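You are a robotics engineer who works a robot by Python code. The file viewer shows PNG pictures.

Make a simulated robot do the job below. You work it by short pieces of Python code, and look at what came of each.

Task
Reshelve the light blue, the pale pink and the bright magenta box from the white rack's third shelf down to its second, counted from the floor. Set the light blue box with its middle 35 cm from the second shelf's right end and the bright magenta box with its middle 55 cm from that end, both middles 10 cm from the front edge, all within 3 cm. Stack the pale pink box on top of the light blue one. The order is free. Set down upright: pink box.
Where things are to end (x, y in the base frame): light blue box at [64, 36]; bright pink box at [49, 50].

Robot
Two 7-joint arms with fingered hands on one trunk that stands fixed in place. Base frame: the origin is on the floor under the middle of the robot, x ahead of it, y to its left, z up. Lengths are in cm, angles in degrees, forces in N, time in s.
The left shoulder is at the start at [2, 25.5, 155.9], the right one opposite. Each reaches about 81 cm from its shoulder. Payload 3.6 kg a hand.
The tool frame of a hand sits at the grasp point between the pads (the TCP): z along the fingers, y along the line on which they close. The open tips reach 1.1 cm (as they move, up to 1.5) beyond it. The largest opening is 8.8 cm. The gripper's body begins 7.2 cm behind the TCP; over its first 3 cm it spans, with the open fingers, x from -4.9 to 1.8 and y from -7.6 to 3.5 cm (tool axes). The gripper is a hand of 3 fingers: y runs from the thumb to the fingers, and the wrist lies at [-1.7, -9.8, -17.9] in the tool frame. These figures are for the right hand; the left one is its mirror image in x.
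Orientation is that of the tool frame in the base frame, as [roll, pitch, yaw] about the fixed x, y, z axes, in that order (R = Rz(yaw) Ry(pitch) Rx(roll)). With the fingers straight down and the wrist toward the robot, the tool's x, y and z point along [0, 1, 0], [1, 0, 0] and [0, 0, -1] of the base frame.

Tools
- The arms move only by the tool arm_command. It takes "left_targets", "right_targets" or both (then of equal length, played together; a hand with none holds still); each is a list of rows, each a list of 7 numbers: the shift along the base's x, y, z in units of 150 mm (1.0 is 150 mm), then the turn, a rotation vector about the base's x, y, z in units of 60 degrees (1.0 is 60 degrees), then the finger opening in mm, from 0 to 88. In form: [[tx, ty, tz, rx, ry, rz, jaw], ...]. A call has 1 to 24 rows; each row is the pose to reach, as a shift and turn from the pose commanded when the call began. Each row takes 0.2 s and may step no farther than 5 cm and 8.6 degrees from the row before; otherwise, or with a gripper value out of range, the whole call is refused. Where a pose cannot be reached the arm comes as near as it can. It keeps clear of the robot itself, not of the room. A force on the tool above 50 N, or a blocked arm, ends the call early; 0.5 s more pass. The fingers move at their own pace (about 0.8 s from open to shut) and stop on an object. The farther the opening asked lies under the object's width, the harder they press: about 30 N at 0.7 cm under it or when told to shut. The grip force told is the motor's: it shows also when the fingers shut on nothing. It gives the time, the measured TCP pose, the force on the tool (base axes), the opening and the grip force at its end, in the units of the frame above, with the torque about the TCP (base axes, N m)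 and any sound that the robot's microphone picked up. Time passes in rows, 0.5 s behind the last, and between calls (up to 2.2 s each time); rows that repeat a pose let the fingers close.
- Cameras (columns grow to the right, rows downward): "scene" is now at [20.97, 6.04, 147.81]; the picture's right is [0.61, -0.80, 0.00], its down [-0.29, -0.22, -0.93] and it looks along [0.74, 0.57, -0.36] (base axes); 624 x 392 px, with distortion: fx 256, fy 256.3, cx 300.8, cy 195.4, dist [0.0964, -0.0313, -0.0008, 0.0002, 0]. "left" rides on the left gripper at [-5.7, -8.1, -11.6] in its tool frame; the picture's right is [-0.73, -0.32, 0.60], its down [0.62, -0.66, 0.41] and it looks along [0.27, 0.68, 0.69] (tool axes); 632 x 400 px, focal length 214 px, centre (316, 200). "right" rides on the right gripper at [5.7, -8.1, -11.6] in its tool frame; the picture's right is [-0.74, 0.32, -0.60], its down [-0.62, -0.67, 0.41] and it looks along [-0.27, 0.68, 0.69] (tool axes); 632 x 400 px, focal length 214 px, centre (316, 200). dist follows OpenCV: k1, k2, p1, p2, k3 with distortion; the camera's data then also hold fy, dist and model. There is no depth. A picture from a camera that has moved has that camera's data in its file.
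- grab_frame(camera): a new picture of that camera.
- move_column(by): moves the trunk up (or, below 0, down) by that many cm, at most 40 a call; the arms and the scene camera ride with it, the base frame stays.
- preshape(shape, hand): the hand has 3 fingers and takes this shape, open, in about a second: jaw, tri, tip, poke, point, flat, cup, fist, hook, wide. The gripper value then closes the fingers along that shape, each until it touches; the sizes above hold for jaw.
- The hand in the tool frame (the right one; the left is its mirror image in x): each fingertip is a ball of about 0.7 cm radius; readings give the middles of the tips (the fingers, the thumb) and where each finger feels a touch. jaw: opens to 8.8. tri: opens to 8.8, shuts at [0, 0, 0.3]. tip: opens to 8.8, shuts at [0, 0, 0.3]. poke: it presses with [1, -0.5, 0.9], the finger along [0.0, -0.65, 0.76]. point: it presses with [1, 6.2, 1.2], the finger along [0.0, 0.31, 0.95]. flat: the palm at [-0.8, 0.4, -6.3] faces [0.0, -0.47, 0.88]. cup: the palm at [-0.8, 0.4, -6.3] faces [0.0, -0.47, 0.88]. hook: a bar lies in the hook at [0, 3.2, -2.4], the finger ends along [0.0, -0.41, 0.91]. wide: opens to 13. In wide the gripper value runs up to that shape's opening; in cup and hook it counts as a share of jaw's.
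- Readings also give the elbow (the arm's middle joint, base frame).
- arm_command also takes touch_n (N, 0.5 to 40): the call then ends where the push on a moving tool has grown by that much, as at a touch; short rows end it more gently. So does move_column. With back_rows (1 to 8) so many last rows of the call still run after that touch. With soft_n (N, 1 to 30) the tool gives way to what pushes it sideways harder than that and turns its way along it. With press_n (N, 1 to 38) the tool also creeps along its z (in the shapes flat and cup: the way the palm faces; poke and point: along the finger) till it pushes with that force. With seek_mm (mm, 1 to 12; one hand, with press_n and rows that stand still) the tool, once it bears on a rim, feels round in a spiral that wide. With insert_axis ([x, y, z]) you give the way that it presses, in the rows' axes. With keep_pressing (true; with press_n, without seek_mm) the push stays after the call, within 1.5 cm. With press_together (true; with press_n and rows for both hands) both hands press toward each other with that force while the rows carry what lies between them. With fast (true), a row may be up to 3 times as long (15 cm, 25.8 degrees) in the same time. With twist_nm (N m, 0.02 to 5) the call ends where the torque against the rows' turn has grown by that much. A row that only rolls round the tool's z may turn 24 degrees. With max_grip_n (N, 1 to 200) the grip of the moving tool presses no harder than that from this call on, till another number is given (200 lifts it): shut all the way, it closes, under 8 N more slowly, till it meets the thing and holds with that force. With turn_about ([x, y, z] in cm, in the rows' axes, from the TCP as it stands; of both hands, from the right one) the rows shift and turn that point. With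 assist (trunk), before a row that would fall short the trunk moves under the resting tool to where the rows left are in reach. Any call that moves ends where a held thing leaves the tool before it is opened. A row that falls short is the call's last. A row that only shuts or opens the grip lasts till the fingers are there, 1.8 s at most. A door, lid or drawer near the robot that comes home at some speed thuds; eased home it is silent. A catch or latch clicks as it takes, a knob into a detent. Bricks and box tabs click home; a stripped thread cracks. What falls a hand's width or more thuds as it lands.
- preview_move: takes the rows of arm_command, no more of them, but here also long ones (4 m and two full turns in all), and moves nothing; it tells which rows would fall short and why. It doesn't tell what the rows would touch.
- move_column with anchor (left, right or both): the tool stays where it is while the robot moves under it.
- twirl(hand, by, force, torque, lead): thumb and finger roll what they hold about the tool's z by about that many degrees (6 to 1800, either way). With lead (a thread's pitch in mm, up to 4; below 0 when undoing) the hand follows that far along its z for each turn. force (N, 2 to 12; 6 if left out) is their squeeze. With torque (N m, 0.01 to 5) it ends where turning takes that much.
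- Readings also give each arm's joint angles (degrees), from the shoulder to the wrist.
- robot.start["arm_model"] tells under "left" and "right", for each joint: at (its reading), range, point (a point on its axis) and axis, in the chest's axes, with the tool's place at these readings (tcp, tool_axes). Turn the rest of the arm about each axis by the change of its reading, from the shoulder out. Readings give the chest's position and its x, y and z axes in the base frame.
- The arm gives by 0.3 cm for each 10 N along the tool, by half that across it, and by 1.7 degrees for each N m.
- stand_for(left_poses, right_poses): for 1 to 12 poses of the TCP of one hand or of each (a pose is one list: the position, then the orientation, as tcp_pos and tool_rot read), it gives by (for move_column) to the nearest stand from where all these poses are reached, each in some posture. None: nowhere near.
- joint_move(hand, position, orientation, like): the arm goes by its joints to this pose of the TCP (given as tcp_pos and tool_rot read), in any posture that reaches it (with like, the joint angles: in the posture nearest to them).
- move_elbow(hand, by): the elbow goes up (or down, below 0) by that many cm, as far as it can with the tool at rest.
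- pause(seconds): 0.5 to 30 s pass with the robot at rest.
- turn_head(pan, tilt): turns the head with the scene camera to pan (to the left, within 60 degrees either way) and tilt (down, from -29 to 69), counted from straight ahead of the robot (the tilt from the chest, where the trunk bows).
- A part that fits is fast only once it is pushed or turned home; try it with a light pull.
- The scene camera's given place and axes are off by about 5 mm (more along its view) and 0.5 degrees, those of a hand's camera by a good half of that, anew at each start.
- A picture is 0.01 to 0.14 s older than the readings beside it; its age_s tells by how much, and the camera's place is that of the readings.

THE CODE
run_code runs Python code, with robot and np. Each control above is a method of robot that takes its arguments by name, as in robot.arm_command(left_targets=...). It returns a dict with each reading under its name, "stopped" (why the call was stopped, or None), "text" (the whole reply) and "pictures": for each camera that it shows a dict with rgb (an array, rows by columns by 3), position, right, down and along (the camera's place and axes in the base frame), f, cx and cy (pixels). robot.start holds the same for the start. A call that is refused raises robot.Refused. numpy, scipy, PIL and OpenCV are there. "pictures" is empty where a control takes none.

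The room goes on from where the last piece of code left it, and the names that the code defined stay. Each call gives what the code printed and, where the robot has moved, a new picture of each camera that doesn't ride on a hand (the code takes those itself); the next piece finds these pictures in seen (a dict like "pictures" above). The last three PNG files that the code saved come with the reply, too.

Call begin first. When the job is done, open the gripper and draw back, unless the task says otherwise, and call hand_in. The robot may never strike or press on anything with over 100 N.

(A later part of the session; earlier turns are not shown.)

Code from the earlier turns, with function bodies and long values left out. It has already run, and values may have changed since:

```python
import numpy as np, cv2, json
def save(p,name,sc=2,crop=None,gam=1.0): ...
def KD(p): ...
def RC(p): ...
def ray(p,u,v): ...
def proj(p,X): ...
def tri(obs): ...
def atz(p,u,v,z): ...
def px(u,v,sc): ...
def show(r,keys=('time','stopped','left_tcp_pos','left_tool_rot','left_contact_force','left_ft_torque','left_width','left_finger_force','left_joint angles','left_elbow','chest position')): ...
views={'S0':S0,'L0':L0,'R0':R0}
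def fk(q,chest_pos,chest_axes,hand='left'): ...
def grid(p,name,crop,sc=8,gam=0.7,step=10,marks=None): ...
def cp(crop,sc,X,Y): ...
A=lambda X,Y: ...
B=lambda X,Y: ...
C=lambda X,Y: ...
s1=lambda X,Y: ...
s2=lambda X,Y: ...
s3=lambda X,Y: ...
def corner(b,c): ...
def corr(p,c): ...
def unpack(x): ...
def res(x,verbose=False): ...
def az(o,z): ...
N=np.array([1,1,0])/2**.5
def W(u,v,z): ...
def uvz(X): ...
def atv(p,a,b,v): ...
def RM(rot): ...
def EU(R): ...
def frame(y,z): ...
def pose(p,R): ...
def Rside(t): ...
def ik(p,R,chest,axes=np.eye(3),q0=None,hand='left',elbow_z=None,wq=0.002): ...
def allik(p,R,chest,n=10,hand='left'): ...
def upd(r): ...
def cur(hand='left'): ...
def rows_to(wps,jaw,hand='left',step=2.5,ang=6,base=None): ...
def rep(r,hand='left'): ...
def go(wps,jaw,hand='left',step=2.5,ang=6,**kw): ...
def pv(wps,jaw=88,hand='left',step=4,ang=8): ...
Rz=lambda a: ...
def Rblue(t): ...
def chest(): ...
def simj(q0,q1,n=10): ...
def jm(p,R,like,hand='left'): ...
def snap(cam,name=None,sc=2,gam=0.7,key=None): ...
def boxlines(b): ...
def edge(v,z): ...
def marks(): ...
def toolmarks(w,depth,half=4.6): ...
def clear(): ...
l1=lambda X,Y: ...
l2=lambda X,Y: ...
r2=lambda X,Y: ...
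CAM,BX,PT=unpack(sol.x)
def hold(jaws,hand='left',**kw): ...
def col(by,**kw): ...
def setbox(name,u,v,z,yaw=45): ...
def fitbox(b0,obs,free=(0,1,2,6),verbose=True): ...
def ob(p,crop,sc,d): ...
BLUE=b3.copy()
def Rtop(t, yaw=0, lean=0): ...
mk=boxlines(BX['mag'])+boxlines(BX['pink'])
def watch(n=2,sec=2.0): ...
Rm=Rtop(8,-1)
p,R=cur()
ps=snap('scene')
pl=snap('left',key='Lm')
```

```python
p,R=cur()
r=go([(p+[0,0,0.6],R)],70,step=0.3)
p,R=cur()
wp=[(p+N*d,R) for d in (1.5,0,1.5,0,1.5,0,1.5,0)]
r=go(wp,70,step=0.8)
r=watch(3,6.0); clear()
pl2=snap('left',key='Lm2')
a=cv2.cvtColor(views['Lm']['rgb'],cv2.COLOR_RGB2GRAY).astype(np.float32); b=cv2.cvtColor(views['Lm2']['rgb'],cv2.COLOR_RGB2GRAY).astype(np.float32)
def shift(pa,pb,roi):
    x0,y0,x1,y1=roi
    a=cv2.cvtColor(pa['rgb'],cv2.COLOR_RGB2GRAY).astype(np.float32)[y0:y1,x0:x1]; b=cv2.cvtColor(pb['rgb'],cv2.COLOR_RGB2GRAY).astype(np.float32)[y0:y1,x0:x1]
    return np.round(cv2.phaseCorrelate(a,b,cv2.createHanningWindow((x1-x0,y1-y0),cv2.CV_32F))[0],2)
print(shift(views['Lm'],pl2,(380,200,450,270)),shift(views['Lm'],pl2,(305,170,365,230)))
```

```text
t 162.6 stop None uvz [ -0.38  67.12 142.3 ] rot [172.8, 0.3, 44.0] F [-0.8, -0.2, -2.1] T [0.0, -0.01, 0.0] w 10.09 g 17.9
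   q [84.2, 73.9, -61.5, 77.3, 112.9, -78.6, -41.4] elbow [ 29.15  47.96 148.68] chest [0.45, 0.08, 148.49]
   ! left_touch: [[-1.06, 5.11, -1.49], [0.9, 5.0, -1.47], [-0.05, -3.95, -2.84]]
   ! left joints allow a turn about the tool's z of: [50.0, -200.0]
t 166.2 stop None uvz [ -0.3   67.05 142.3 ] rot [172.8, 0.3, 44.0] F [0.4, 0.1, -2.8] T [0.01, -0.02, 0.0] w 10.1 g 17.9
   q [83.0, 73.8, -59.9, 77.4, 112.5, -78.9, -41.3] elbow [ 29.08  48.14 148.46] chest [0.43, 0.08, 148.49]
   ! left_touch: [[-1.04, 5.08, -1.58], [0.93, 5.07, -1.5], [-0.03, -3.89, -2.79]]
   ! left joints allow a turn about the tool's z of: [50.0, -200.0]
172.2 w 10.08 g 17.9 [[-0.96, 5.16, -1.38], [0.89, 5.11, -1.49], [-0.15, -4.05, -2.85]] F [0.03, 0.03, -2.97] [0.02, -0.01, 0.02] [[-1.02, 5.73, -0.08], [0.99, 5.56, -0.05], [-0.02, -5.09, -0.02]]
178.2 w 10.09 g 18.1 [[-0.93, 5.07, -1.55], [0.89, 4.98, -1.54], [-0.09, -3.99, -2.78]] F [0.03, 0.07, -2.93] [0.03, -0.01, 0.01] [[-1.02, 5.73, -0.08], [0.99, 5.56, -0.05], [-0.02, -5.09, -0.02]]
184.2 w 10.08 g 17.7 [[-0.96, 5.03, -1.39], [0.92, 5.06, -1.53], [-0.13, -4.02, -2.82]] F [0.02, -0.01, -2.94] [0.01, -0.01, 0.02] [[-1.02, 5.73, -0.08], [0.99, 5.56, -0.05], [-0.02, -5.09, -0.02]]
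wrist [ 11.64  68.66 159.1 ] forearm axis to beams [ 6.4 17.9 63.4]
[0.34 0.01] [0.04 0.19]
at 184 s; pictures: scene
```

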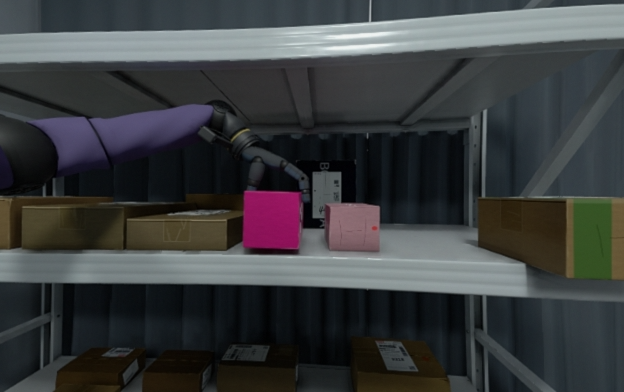

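```python
print('blue drift was',shift(views['Lg2'],views['Lg3'],(340,190,430,250)))
p,R=cur(); Rm=R.copy()
wps=[(W(-0.6,52,142.2),Rm),(W(-7,48,139),Rm)]
pv(wps,jaw=70)
r=go(wps,70,step=1.0); clear()
print(shift(views['Lm'],snap('left'),(380,200,450,270)))
r=col(-14)
print(shift(views['Lm'],snap('left'),(380,200,450,270)))
r=col(-14)
print(shift(views['Lm'],snap('left'),(380,200,450,270)))
wps=[(W(-3,49,99),Rm),(W(0.9,52,95),Rm),(W(0.9,70.1,94.5),Rm),(W(0.9,70.1,92),Rm)]
pv(wps,jaw=70)
r=upd(robot.turn_head(pan=50,tilt=15))
```

```text
blue drift was [ 0.02 -0.08]
7 every row is in reach
left fingertips at the last pose, as now bent (base frame): [[42.1, 24.2, 139.8], [43.5, 25.6, 139.8], [35.4, 32.5, 138.4]]
Traceback (most recent call last):
  File "code43", line 6, in <module>
    r=go(wps,70,step=1.0); clear()
  File "code9", line 24, in go
    rows=rows_to(wps,jaw,hand,step,ang); assert len(rows)<=24,len(rows)
                                                ^^^^^^^^^^^^^
AssertionError: 25
at 184 s; pictures: scene
```

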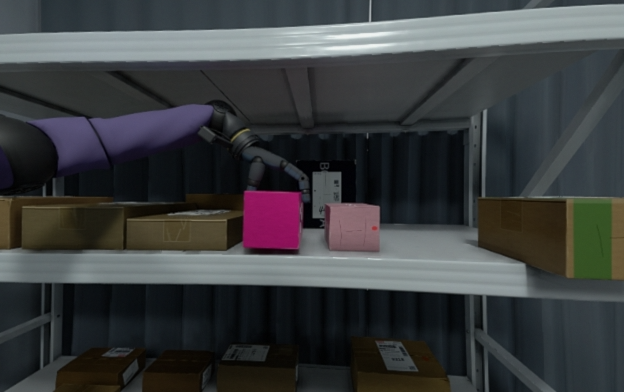

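```python
wps=[(W(-0.6,52,142.2),Rm),(W(-7,48,139),Rm)]
r=go(wps,70,step=1.15); clear()
assert not r['stopped']
r=col(-14)
assert not r['stopped']
r=col(-14)
assert not r['stopped']
print(shift(views['Lm'],snap('left'),(380,200,450,270)))
wps=[(W(-3,49,99),Rm),(W(0.9,52,95),Rm),(W(0.9,70.1,94.5),Rm),(W(0.9,70.1,92),Rm)]
pv(wps,jaw=70)
```

```text
t 189.1 stop None uvz [ -7.05  47.95 139.13] rot [172.9, 0.2, 44.1] F [-0.3, 0.2, -3.6] T [0.02, -0.04, -0.01] w 10.09 g 18.3
   q [76.0, 81.1, -59.7, 125.0, 99.2, -60.3, -1.8] elbow [ 32.68  46.28 147.97] chest [0.42, 0.02, 148.49]
   ! left_touch: [[-1.0, 5.13, -1.36], [0.98, 5.04, -1.45], [-0.12, -3.98, -2.65]]
   ! left joints allow a turn about the tool's z of: [180.0, -170.0]
wrist [  4.84  49.43 155.81] forearm axis to beams [14.2 19.3 63.4]
t 191.4 stop None uvz [ -7.16  47.84 125.14] rot [172.8, 0.2, 44.0] F [-0.3, -0.5, -3.4] T [-0.01, 0.0, -0.02] w 10.08 g 18.0
   q [56.1, 79.3, -35.6, 126.5, 97.3, -65.0, -0.6] elbow [ 31.9   46.88 132.28] chest [1.29, -0.02, 134.41]
   ! left_touch: [[-1.0, 5.12, -1.41], [0.99, 4.99, -1.33], [-0.07, -4.0, -2.76]]
   axes [0.9996, 0.0, -0.0296] right [37.88, -25.02, 141.58]
wrist [  4.78  49.46 141.87] forearm axis to beams [25.8 11.9 47.6]
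t 193.6 stop None uvz [ -7.05  47.82 111.23] rot [172.8, 0.2, 44.0] F [0.0, 0.1, -2.4] T [0.01, -0.04, -0.01] w 10.08 g 17.6
   q [43.3, 83.1, -18.5, 131.6, 98.9, -63.9, 0.5] elbow [ 32.43  47.47 118.63] chest [3.82, -0.02, 120.41]
   ! left_touch: [[-1.03, 5.04, -1.42], [0.88, 5.05, -1.38], [-0.12, -4.04, -2.66]]
   axes [0.9953, 0.0, -0.0968] right [37.82, -25.03, 127.86]
wrist [  4.88  49.4  127.79] forearm axis to beams [39.1 10.5 34.5]
[0.43 0.93]
12 every row is in reach
left fingertips at the last pose, as now bent (base frame): [[52.2, 45.6, 92.5], [53.7, 47.0, 92.5], [45.5, 53.9, 91.2]]
at 194 s; pictures: scene
```

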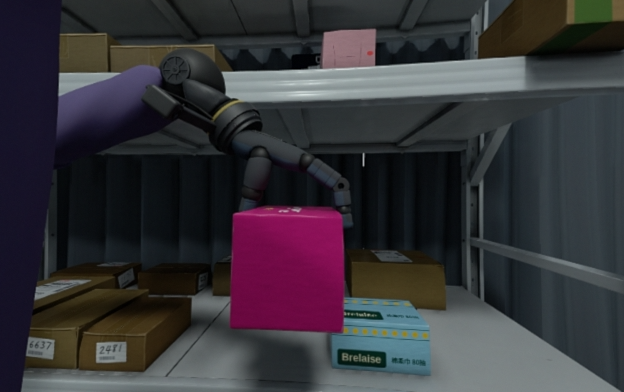

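```python
r=go([(W(-2,52,102),Rm),(W(0.95,62,95.5),Rm)],70,step=1.15); clear()
assert not r['stopped']
r=go([(W(0.95,70.0,94.0),Rm)],70,step=0.9); clear()
assert not r['stopped']
r=go([(W(0.95,70.0,91.8),Rm)],70,step=0.2,touch_n=4)
r=watch(1,1.0)
bm=BX['mag'].copy(); X=W(0.7,70,85.7); bm[0],bm[1],bm[2],bm[3],bm[6]=X[0],X[1],44,9.05,85.7
ps=snap('scene'); grid(ps,'a.png',(160,140,460,330),5,step=20,marks=boxlines(bm)+boxlines(BLUE))
```

```text
t 198.1 stop None uvz [ 0.78 62.17 95.1 ] rot [172.8, 0.2, 44.0] F [-0.1, 0.6, -2.2] T [0.0, 0.03, -0.01] w 10.1 g 17.7
   q [33.7, 90.4, -44.1, 100.9, 124.2, -42.1, -55.6] elbow [ 34.1   45.88 119.91] chest [3.95, 0.06, 120.43]
   ! left_touch: [[-0.96, 5.19, -1.37], [0.9, 5.03, -1.37], [-0.07, -4.01, -2.87]]
   ! left joints allow a turn about the tool's z of: [150.0, -20.0]
wrist [ 12.7   63.8  111.85] forearm axis to beams [47.8 14.5 25.6]
t 200.3 stop None uvz [ 1.05 69.88 94.22] rot [172.8, 0.3, 44.1] F [0.0, 1.1, -2.9] T [0.01, 0.01, -0.01] w 10.1 g 17.6
   q [41.7, 76.1, -40.2, 77.3, 118.3, -58.9, -62.3] elbow [ 29.66  48.29 113.95] chest [3.98, 0.06, 120.43]
   ! left_touch: [[-1.02, 5.15, -1.47], [0.94, 4.96, -1.41], [-0.14, -4.01, -2.69]]
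   ! left joints allow a turn about the tool's z of: [110.0, -210.0]
wrist [ 13.01  71.58 110.89] forearm axis to beams [52.4 16.8 24.6]
t 203.1 stop stopped in row 12 (left hand): the force on the tool changed by as much as was asked; the commanded pose now lies on the row's line, as far along as the tool got uvz [ 0.98 70.05 92.54] rot [172.7, 0.3, 44.1] F [-0.7, -1.0, -0.9] T [-0.06, -0.06, 0.01] w 10.1 g 18.5
   q [40.6, 74.5, -40.2, 75.3, 118.2, -58.2, -64.3] elbow [ 29.39  48.56 113.3 ] chest [3.95, 0.04, 120.43]
   ! left_touch: [[-0.93, 5.1, -1.42], [0.95, 4.94, -1.53], [-0.05, -4.06, -2.77]]
   ! left joints allow a turn about the tool's z of: [110.0, -30.0]
   ! stopped in row 12 (left hand): the force on the tool changed by as much as was asked; the commanded pose now lies on the row's line, as far along as the tool got
204.1 w 10.1 g 18.0 [[-0.96, 5.09, -1.43], [0.94, 4.97, -1.52], [-0.1, -4.0, -2.74]] F [0.22, -0.24, -0.93] [-0.09, -0.1, 0.0] [[-0.98, 5.61, 0.03], [1.04, 5.59, -0.01], [-0.02, -5.09, -0.02]]
at 204 s; pictures: scene, a.png
```

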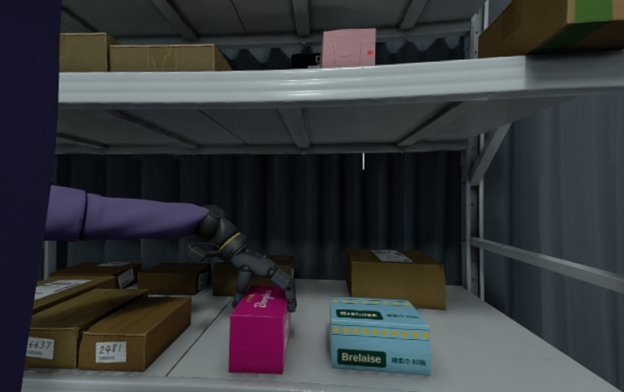

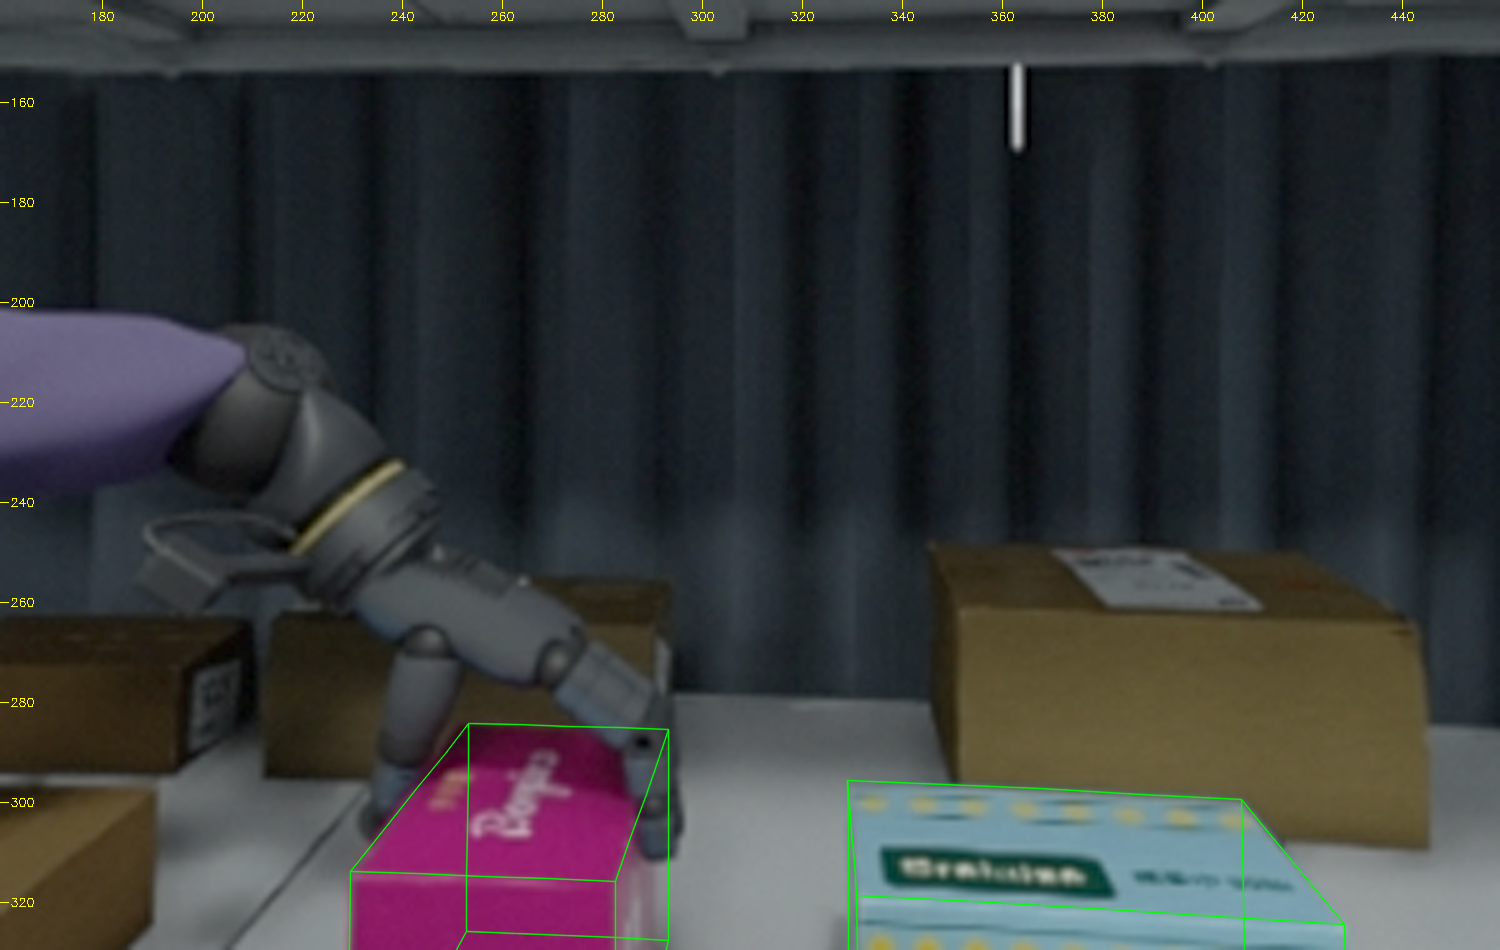

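```python
p,R=cur()
r=go([(p-[0,0,0.2],R)],70,step=0.1)
r=hold([95,105,112,120,128,128])
r=go([(W(1.2,70,98.5),Rm)],128,step=0.8)
r=upd(robot.turn_head(pan=45,tilt=28))
ps=snap('scene',key='S8'); grid(ps,'a.png',(160,140,460,350),5,step=20,marks=boxlines(bm)+boxlines(BLUE))
pl=snap('left',key='L8'); grid(pl,'b.png',(160,80,560,400),3,step=20,marks=boxlines(bm)+boxlines(BLUE))
r=go([(W(-2,54,101),Rm),(W(-9,47,111),Rm)],128,step=2); clear()
```

```text
t 205.0 stop None uvz [ 1.   70.05 92.5 ] rot [172.5, 0.3, 44.1] F [-0.8, 1.1, 3.2] T [-0.13, -0.1, -0.01] w 10.1 g 17.4
   q [40.5, 74.4, -40.1, 75.2, 118.4, -58.1, -64.5] elbow [ 29.47  48.72 113.33] chest [3.92, 0.02, 120.44]
   ! left_touch: [[-0.96, 5.08, -1.49], [0.89, 4.99, -1.46], [-0.09, -4.0, -2.7]]
   ! left joints allow a turn about the tool's z of: [110.0, -30.0]
t 208.4 stop None uvz [ 0.99 70.07 92.54] rot [172.4, 0.4, 44.0] F [-0.9, -0.4, -0.2] T [0.01, -0.02, -0.01] w 12.76 g 0.1
   q [40.4, 74.4, -40.0, 75.1, 118.6, -58.2, -64.6] elbow [ 29.47  48.72 113.33] chest [3.94, 0.03, 120.43]
   ! left joints allow a turn about the tool's z of: [110.0, -30.0]
   tips [[-1.03, 7.05, -1.03], [1.05, 7.1, -1.06], [0.03, -7.08, -1.21]]
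t 210.5 stop None uvz [ 1.22 70.1  98.24] rot [173.0, 0.0, 43.9] F [0.2, -0.1, 0.2] T [0.03, 0.01, 0.02] w 12.77 g 0.1
   q [45.0, 77.7, -37.9, 79.0, 116.4, -63.3, -58.1] elbow [ 30.28  48.24 115.49] chest [3.94, 0.03, 120.43]
   ! left joints allow a turn about the tool's z of: [120.0, -210.0]
t 216.1 stop None uvz [ -8.99  46.85 111.11] rot [173.0, 0.1, 44.1] F [-0.1, -1.1, -0.4] T [-0.01, 0.01, 0.01] w 12.8 g 0.1
   q [51.8, 76.9, -25.4, 132.4, 93.7, -68.2, 5.9] elbow [ 29.68  49.01 116.38] chest [3.96, -0.02, 120.52]
   ! left joints allow a turn about the tool's z of: [190.0, -40.0]
wrist [  2.86  48.41 127.83] forearm axis to beams [39.4 11.5 32.3]
at 216 s; pictures: scene, a.png, b.png
```

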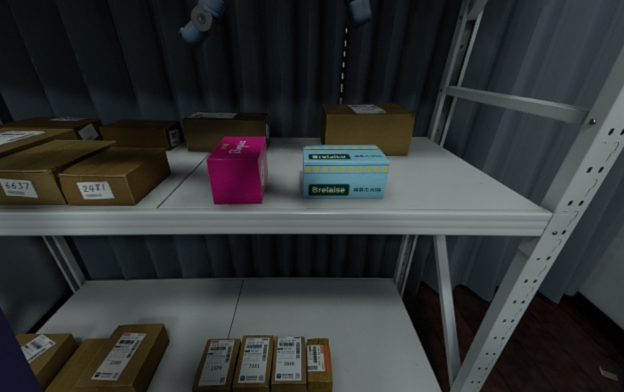

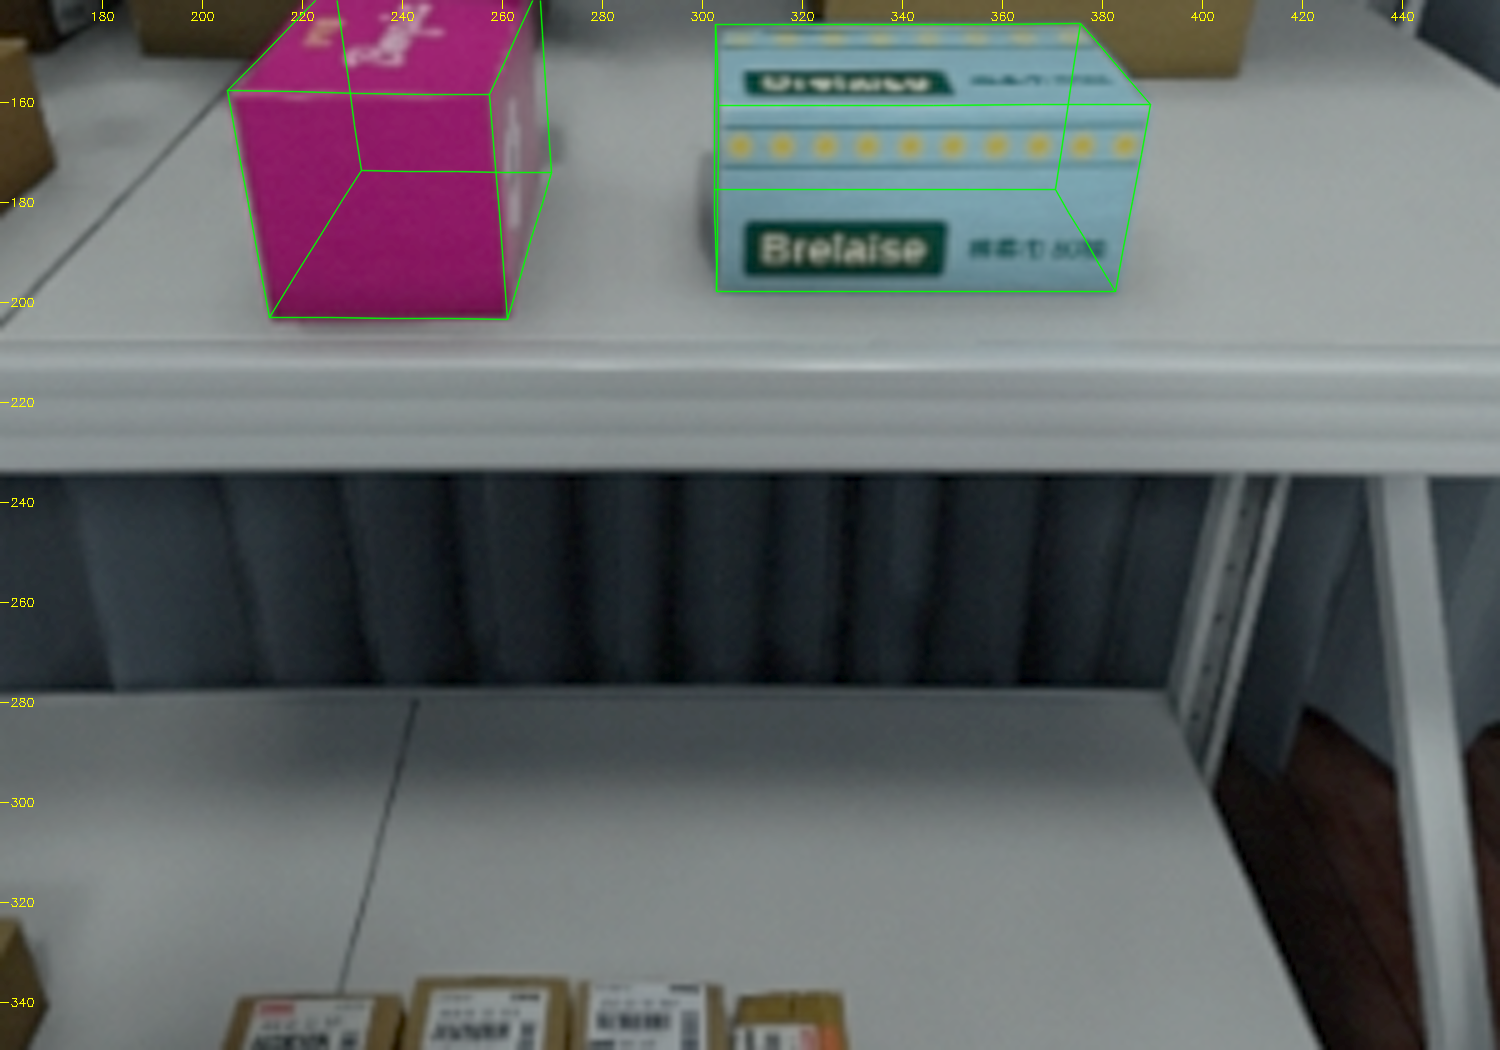

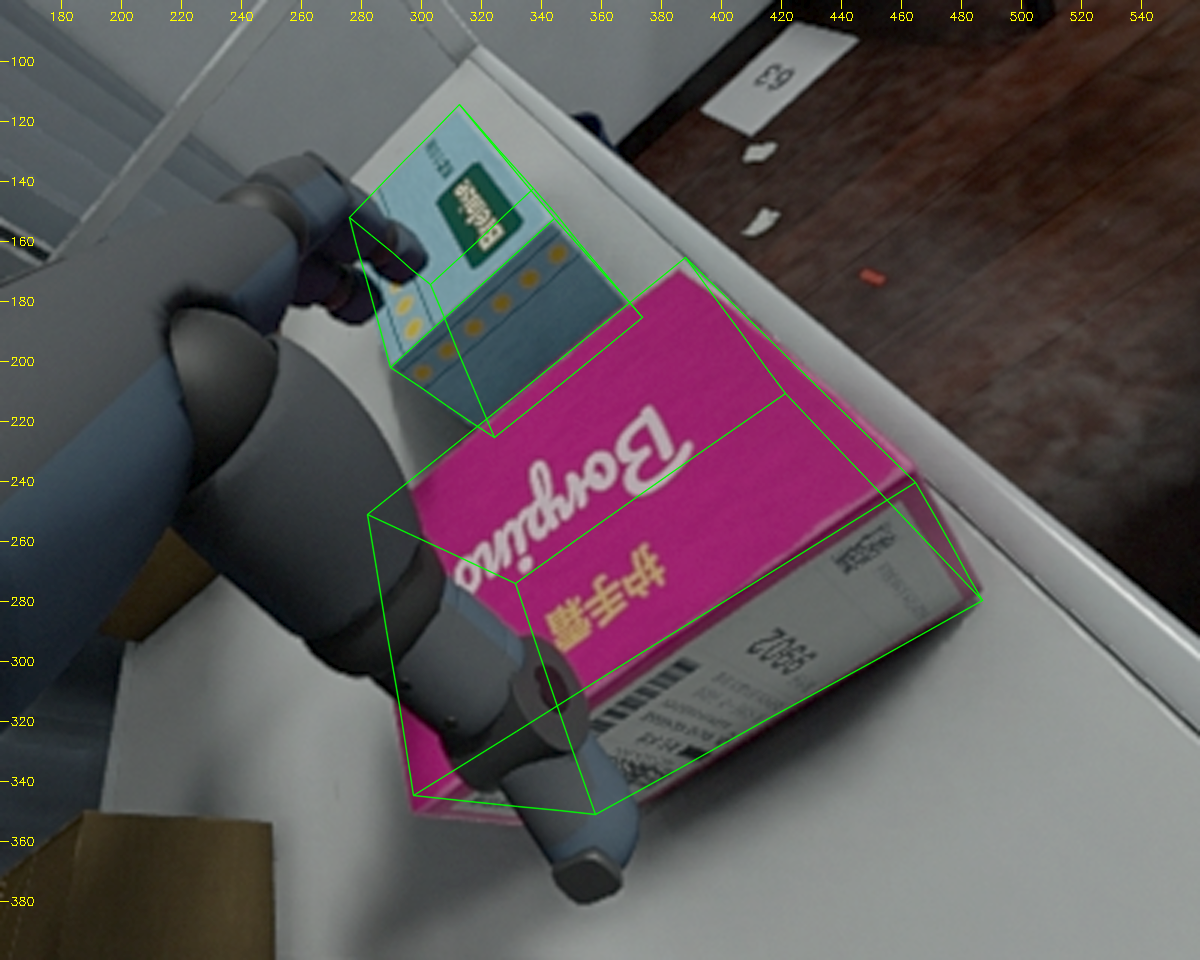

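```python
MAG=bm.copy()
r=col(16); r=col(15)
Rp=Rtop(8,3)
wps=[(W(-13.55,52,142),Rp),(W(-13.55,70.9,142),Rp),(W(-13.55,70.9,138.9),Rp)]
pv(wps,jaw=128)
r=go(wps[:1],128,step=1.5); clear()
r=upd(robot.turn_head(pan=40,tilt=5))
mk=boxlines(BX['pink'])
ps=snap('scene',key='S9'); grid(ps,'a.png',(180,100,420,280),6,step=20,marks=mk)
```

```text
t 218.6 stop None uvz [ -9.08  46.97 127.03] rot [173.1, 0.1, 44.1] F [-0.3, -0.2, 0.8] T [0.01, 0.03, 0.01] w 12.8 g 0.0
   q [48.4, 68.3, -23.8, 126.5, 89.8, -75.0, 3.9] elbow [ 28.28  47.9  129.54] chest [1.04, -0.01, 136.29]
   axes [0.9997, 0.0, -0.0245] right [37.91, -25.13, 143.57]
wrist [  2.94  48.46 143.77] forearm axis to beams [24.5 11.7 45.1]
t 221.2 stop None uvz [ -8.97  47.02 141.98] rot [172.9, 0.0, 44.0] F [0.0, -0.1, -0.7] T [0.02, 0.01, -0.04] w 12.8 g 0.0
   q [46.6, 65.8, -22.8, 125.0, 88.4, -76.7, 3.1] elbow [ 28.    47.53 144.15] chest [0.29, 0.18, 151.43]
   axes [1.0, 0.0, -0.0039] right [37.93, -24.99, 158.59]
wrist [  3.04  48.61 158.7 ] forearm axis to beams [13.1 15.4 59. ]
8 every row is in reach
left fingertips at the last pose, as now bent (base frame): [[64.1, 35.1, 141.0], [65.5, 36.6, 141.0], [54.3, 45.3, 139.3]]
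t 222.6 stop None uvz [-13.65  52.09 142.01] rot [172.3, 0.7, 47.8] F [0.3, 0.0, 0.3] T [0.01, 0.0, 0.01] w 12.8 g 0.1
   q [54.0, 56.3, -28.6, 111.7, 81.4, -79.4, 0.3] elbow [ 22.97  48.86 142.7 ] chest [0.47, 0.0, 151.45]
   ! left joints allow a turn about the tool's z of: [170.0, -180.0]
wrist [ -1.43  52.96 158.52] forearm axis to beams [ 9.8 13.7 57.5]
at 224 s; pictures: scene, a.png
```

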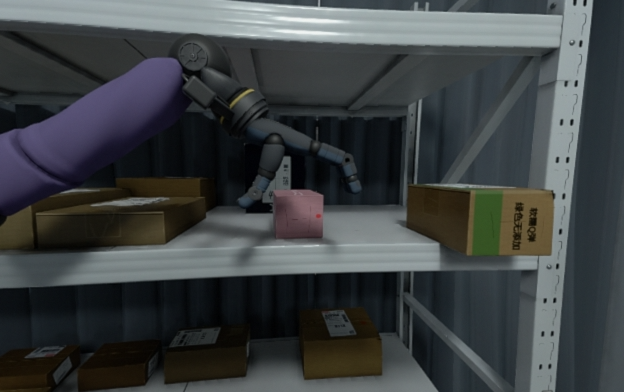

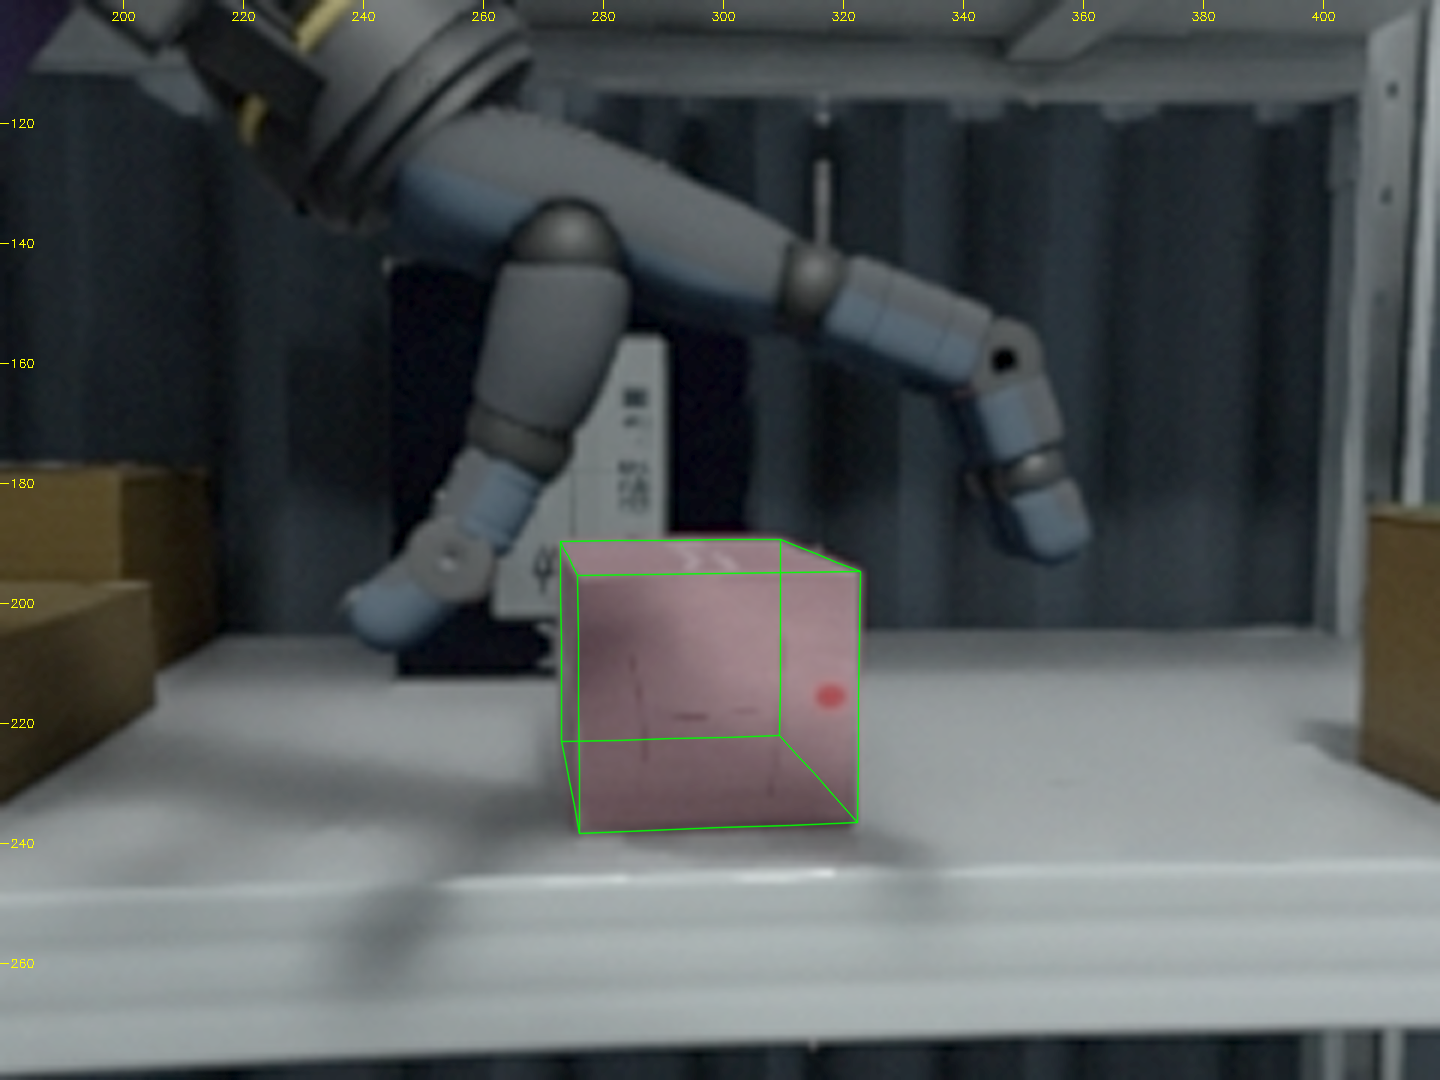

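```python
r=go([(W(-13.55,61,141.8),Rp)],128,step=1,touch_n=4); clear()
assert not r['stopped']
r=go([(W(-13.55,70.9,141.8),Rp)],128,step=1,touch_n=4); clear()
ps=snap('scene'); grid(ps,'a.png',(180,100,420,280),5,step=20,marks=mk)
pl=snap('left',key='L9'); grid(pl,'b.png',(160,80,560,400),4,step=20,marks=mk)
```

```text
t 228.5 stop None uvz [-13.48  60.83 142.  ] rot [172.2, -0.3, 47.8] F [0.4, 0.3, 1.0] T [-0.03, 0.0, 0.0] w 12.8 g 0.1
   q [59.1, 52.8, -29.2, 91.3, 82.9, -80.7, -17.0] elbow [ 20.51  49.74 143.47] chest [0.47, 0.01, 151.45]
   ! left joints allow a turn about the tool's z of: [80.0, -210.0]
wrist [ -1.34  61.51 158.52] forearm axis to beams [ 7.  13.7 58.1]
t 232.9 stop None uvz [-13.54  70.83 141.73] rot [172.0, -0.2, 48.1] F [-0.3, -0.8, -0.2] T [0.0, -0.01, 0.03] w 12.8 g 0.0
   q [72.0, 43.9, -31.7, 57.4, 81.0, -83.5, -39.6] elbow [ 14.81  50.51 146.43] chest [0.51, 0.01, 151.45]
   ! left joints allow a turn about the tool's z of: [20.0, -160.0]
wrist [ -1.37  71.6  158.31] forearm axis to beams [ 7.2 15.1 61. ]
at 233 s; pictures: scene, a.png, b.png
```

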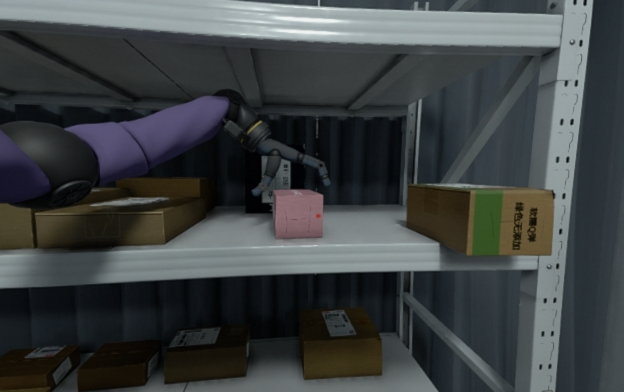

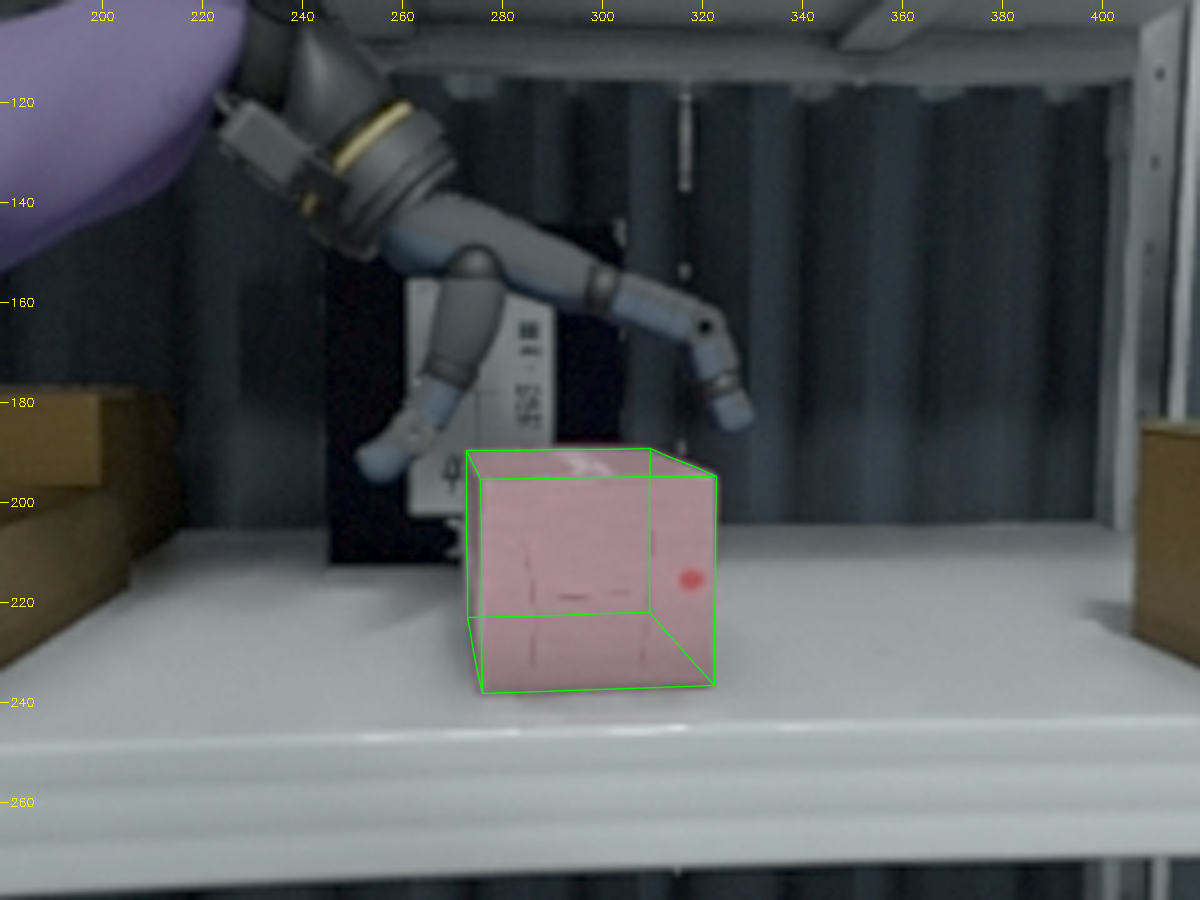

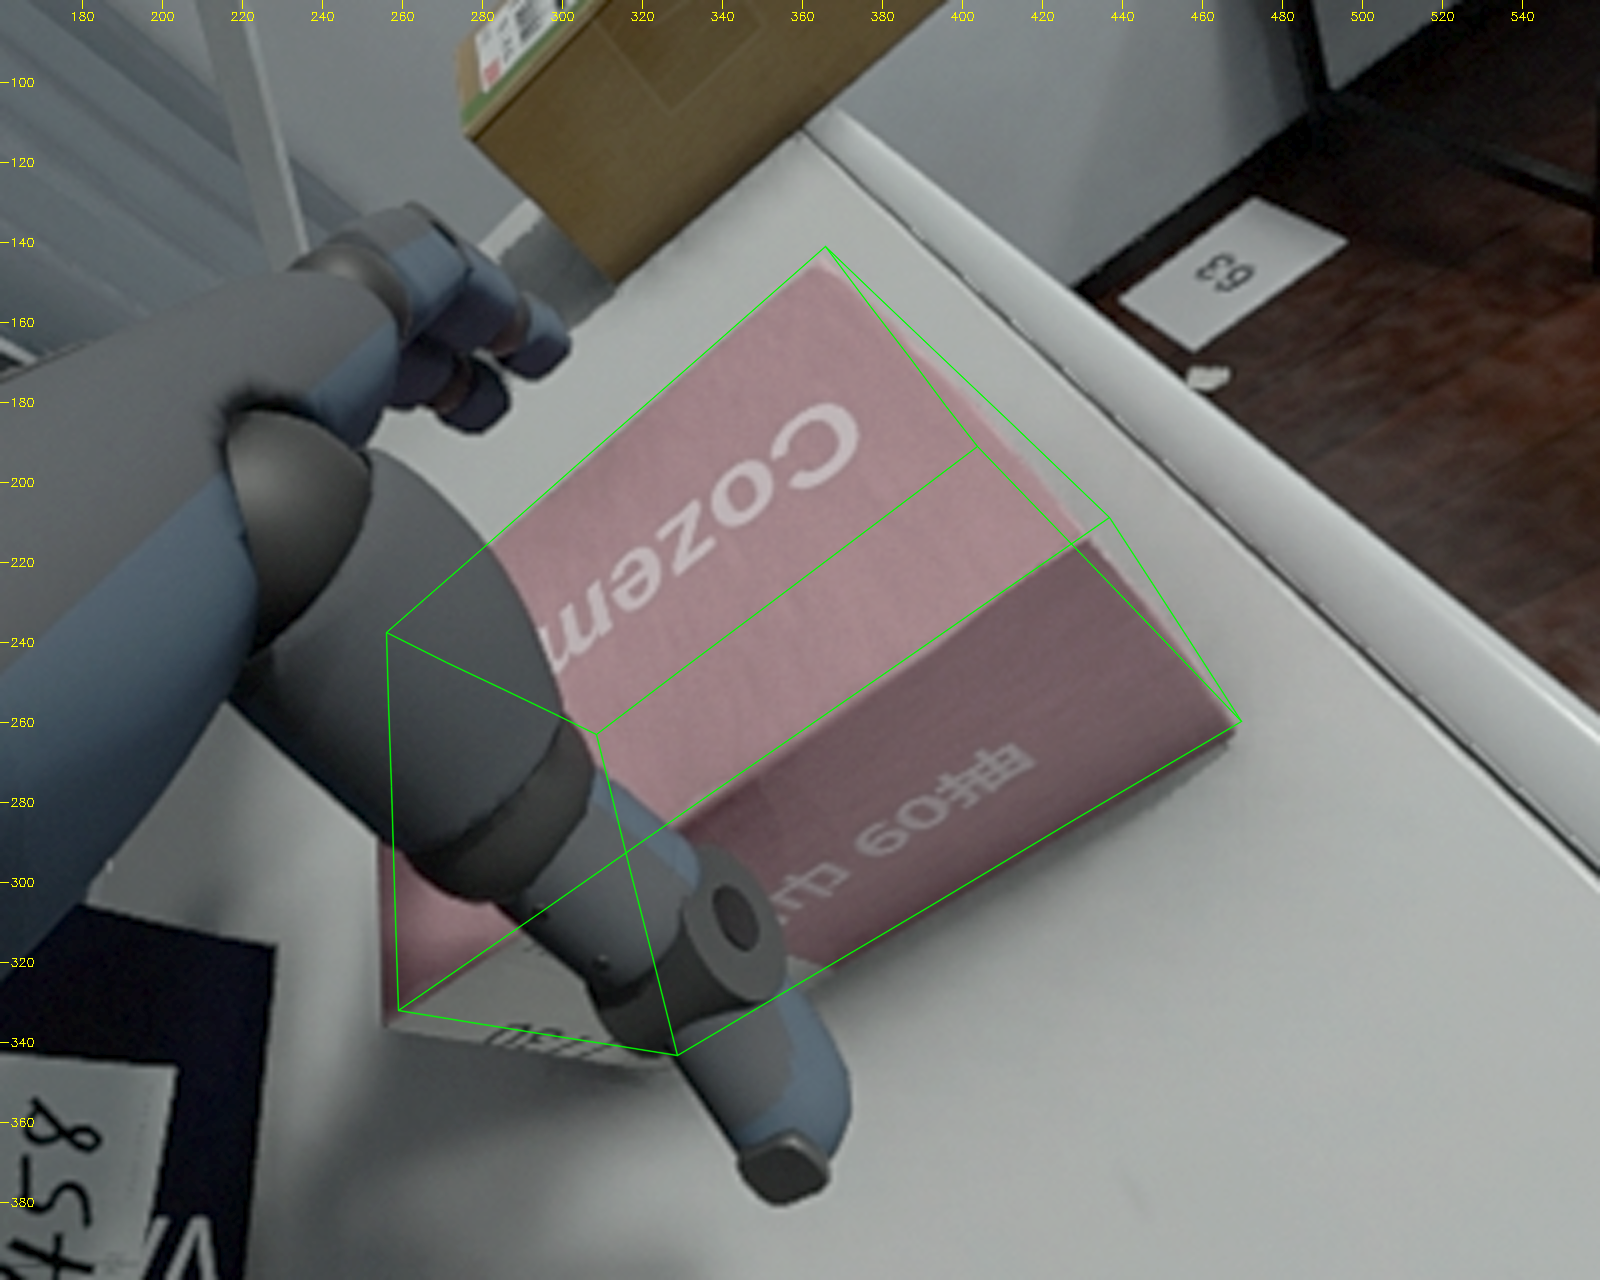

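```python
r=go([(W(-13.5,71.25,141.3),Rp),(W(-13.5,71.25,138.85),Rp)],128,step=0.4,touch_n=3); clear()
r=hold([120,112,105,98,90,80,66,66,66],max_grip_n=18)
p,R=cur()
r=go([(p+[0,0,1.9],R)],66,step=0.3)
r=watch(3); clear()
ps=snap('scene'); grid(ps,'a.png',(220,120,380,260),7,step=20,marks=mk)
pl=snap('left',key='Lp'); grid(pl,'b.png',(160,80,560,400),3,step=20)
```

```text
t 235.1 stop None uvz [-13.39  71.38 138.87] rot [171.9, -0.2, 48.1] F [-0.5, 0.0, 1.2] T [-0.01, 0.05, 0.0] w 12.8 g 0.0
   q [68.4, 44.0, -31.0, 57.2, 81.1, -80.9, -41.6] elbow [ 15.38  50.52 145.22] chest [0.48, 0.02, 151.45]
   ! left_touch: [-, -, [0.39, -3.15, -3.61]]
   ! left joints allow a turn about the tool's z of: [20.0, -160.0]
wrist [ -1.22  71.96 155.38] forearm axis to beams [10.1 13.8 59.7]
t 238.2 stop None uvz [-13.53  71.3  139.04] rot [171.5, 0.2, 48.1] F [1.4, -0.1, 5.7] T [-0.09, -0.1, -0.1] w 10.81 g 15.3
   q [68.8, 43.8, -30.9, 56.6, 81.4, -81.0, -41.9] elbow [ 15.13  49.92 145.39] chest [0.5, -0.05, 151.45]
   ! left_touch: [[-0.96, 5.19, -2.1], [1.01, 5.2, -2.11], [0.11, -3.46, -3.43]]
   ! left joints allow a turn about the tool's z of: [20.0, -160.0]
   tips [[-1.01, 5.79, -0.16], [0.97, 5.8, -0.24], [-0.01, -5.2, -0.12]]
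t 240.0 stop None uvz [-13.4   71.28 140.92] rot [171.9, 0.1, 48.1] F [0.1, 0.4, -1.7] T [0.01, -0.01, 0.02] w 10.06 g 17.7
   q [71.1, 43.7, -31.1, 56.4, 80.9, -83.0, -40.8] elbow [ 14.62  50.24 146.47] chest [0.52, 0.03, 151.44]
   ! left_touch: [[-1.03, 4.93, -1.9], [0.86, 4.94, -1.92], [-0.28, -3.61, -3.32]]
   ! left joints allow a turn about the tool's z of: [20.0, -160.0]
242.0 w 10.06 g 18.1 [[-1.03, 4.99, -1.92], [0.93, 4.91, -1.92], [-0.21, -3.58, -3.26]] F [0.13, -0.06, -2.1] [0.0, 0.0, -0.02] [[-1.01, 5.52, -0.05], [1.01, 5.54, -0.08], [-0.01, -4.92, 0.02]]
244.0 w 10.06 g 18.2 [[-0.98, 5.03, -1.87], [0.93, 4.93, -1.91], [-0.24, -3.65, -3.32]] F [0.06, -0.1, -2.14] [0.02, -0.01, 0.03] [[-1.01, 5.52, -0.05], [1.01, 5.54, -0.08], [-0.01, -4.92, 0.02]]
246.0 w 10.06 g 17.7 [[-0.92, 5.04, -1.92], [0.86, 4.85, -1.91], [-0.21, -3.55, -3.28]] F [0.1, -0.01, -2.25] [0.01, 0.01, -0.02] [[-1.01, 5.52, -0.05], [1.01, 5.54, -0.08], [-0.03, -4.84, 0.13]]
wrist [ -1.14  72.02 157.39] forearm axis to beams [ 8.1 14.7 60.6]
at 246 s; pictures: scene, a.png, b.png
```

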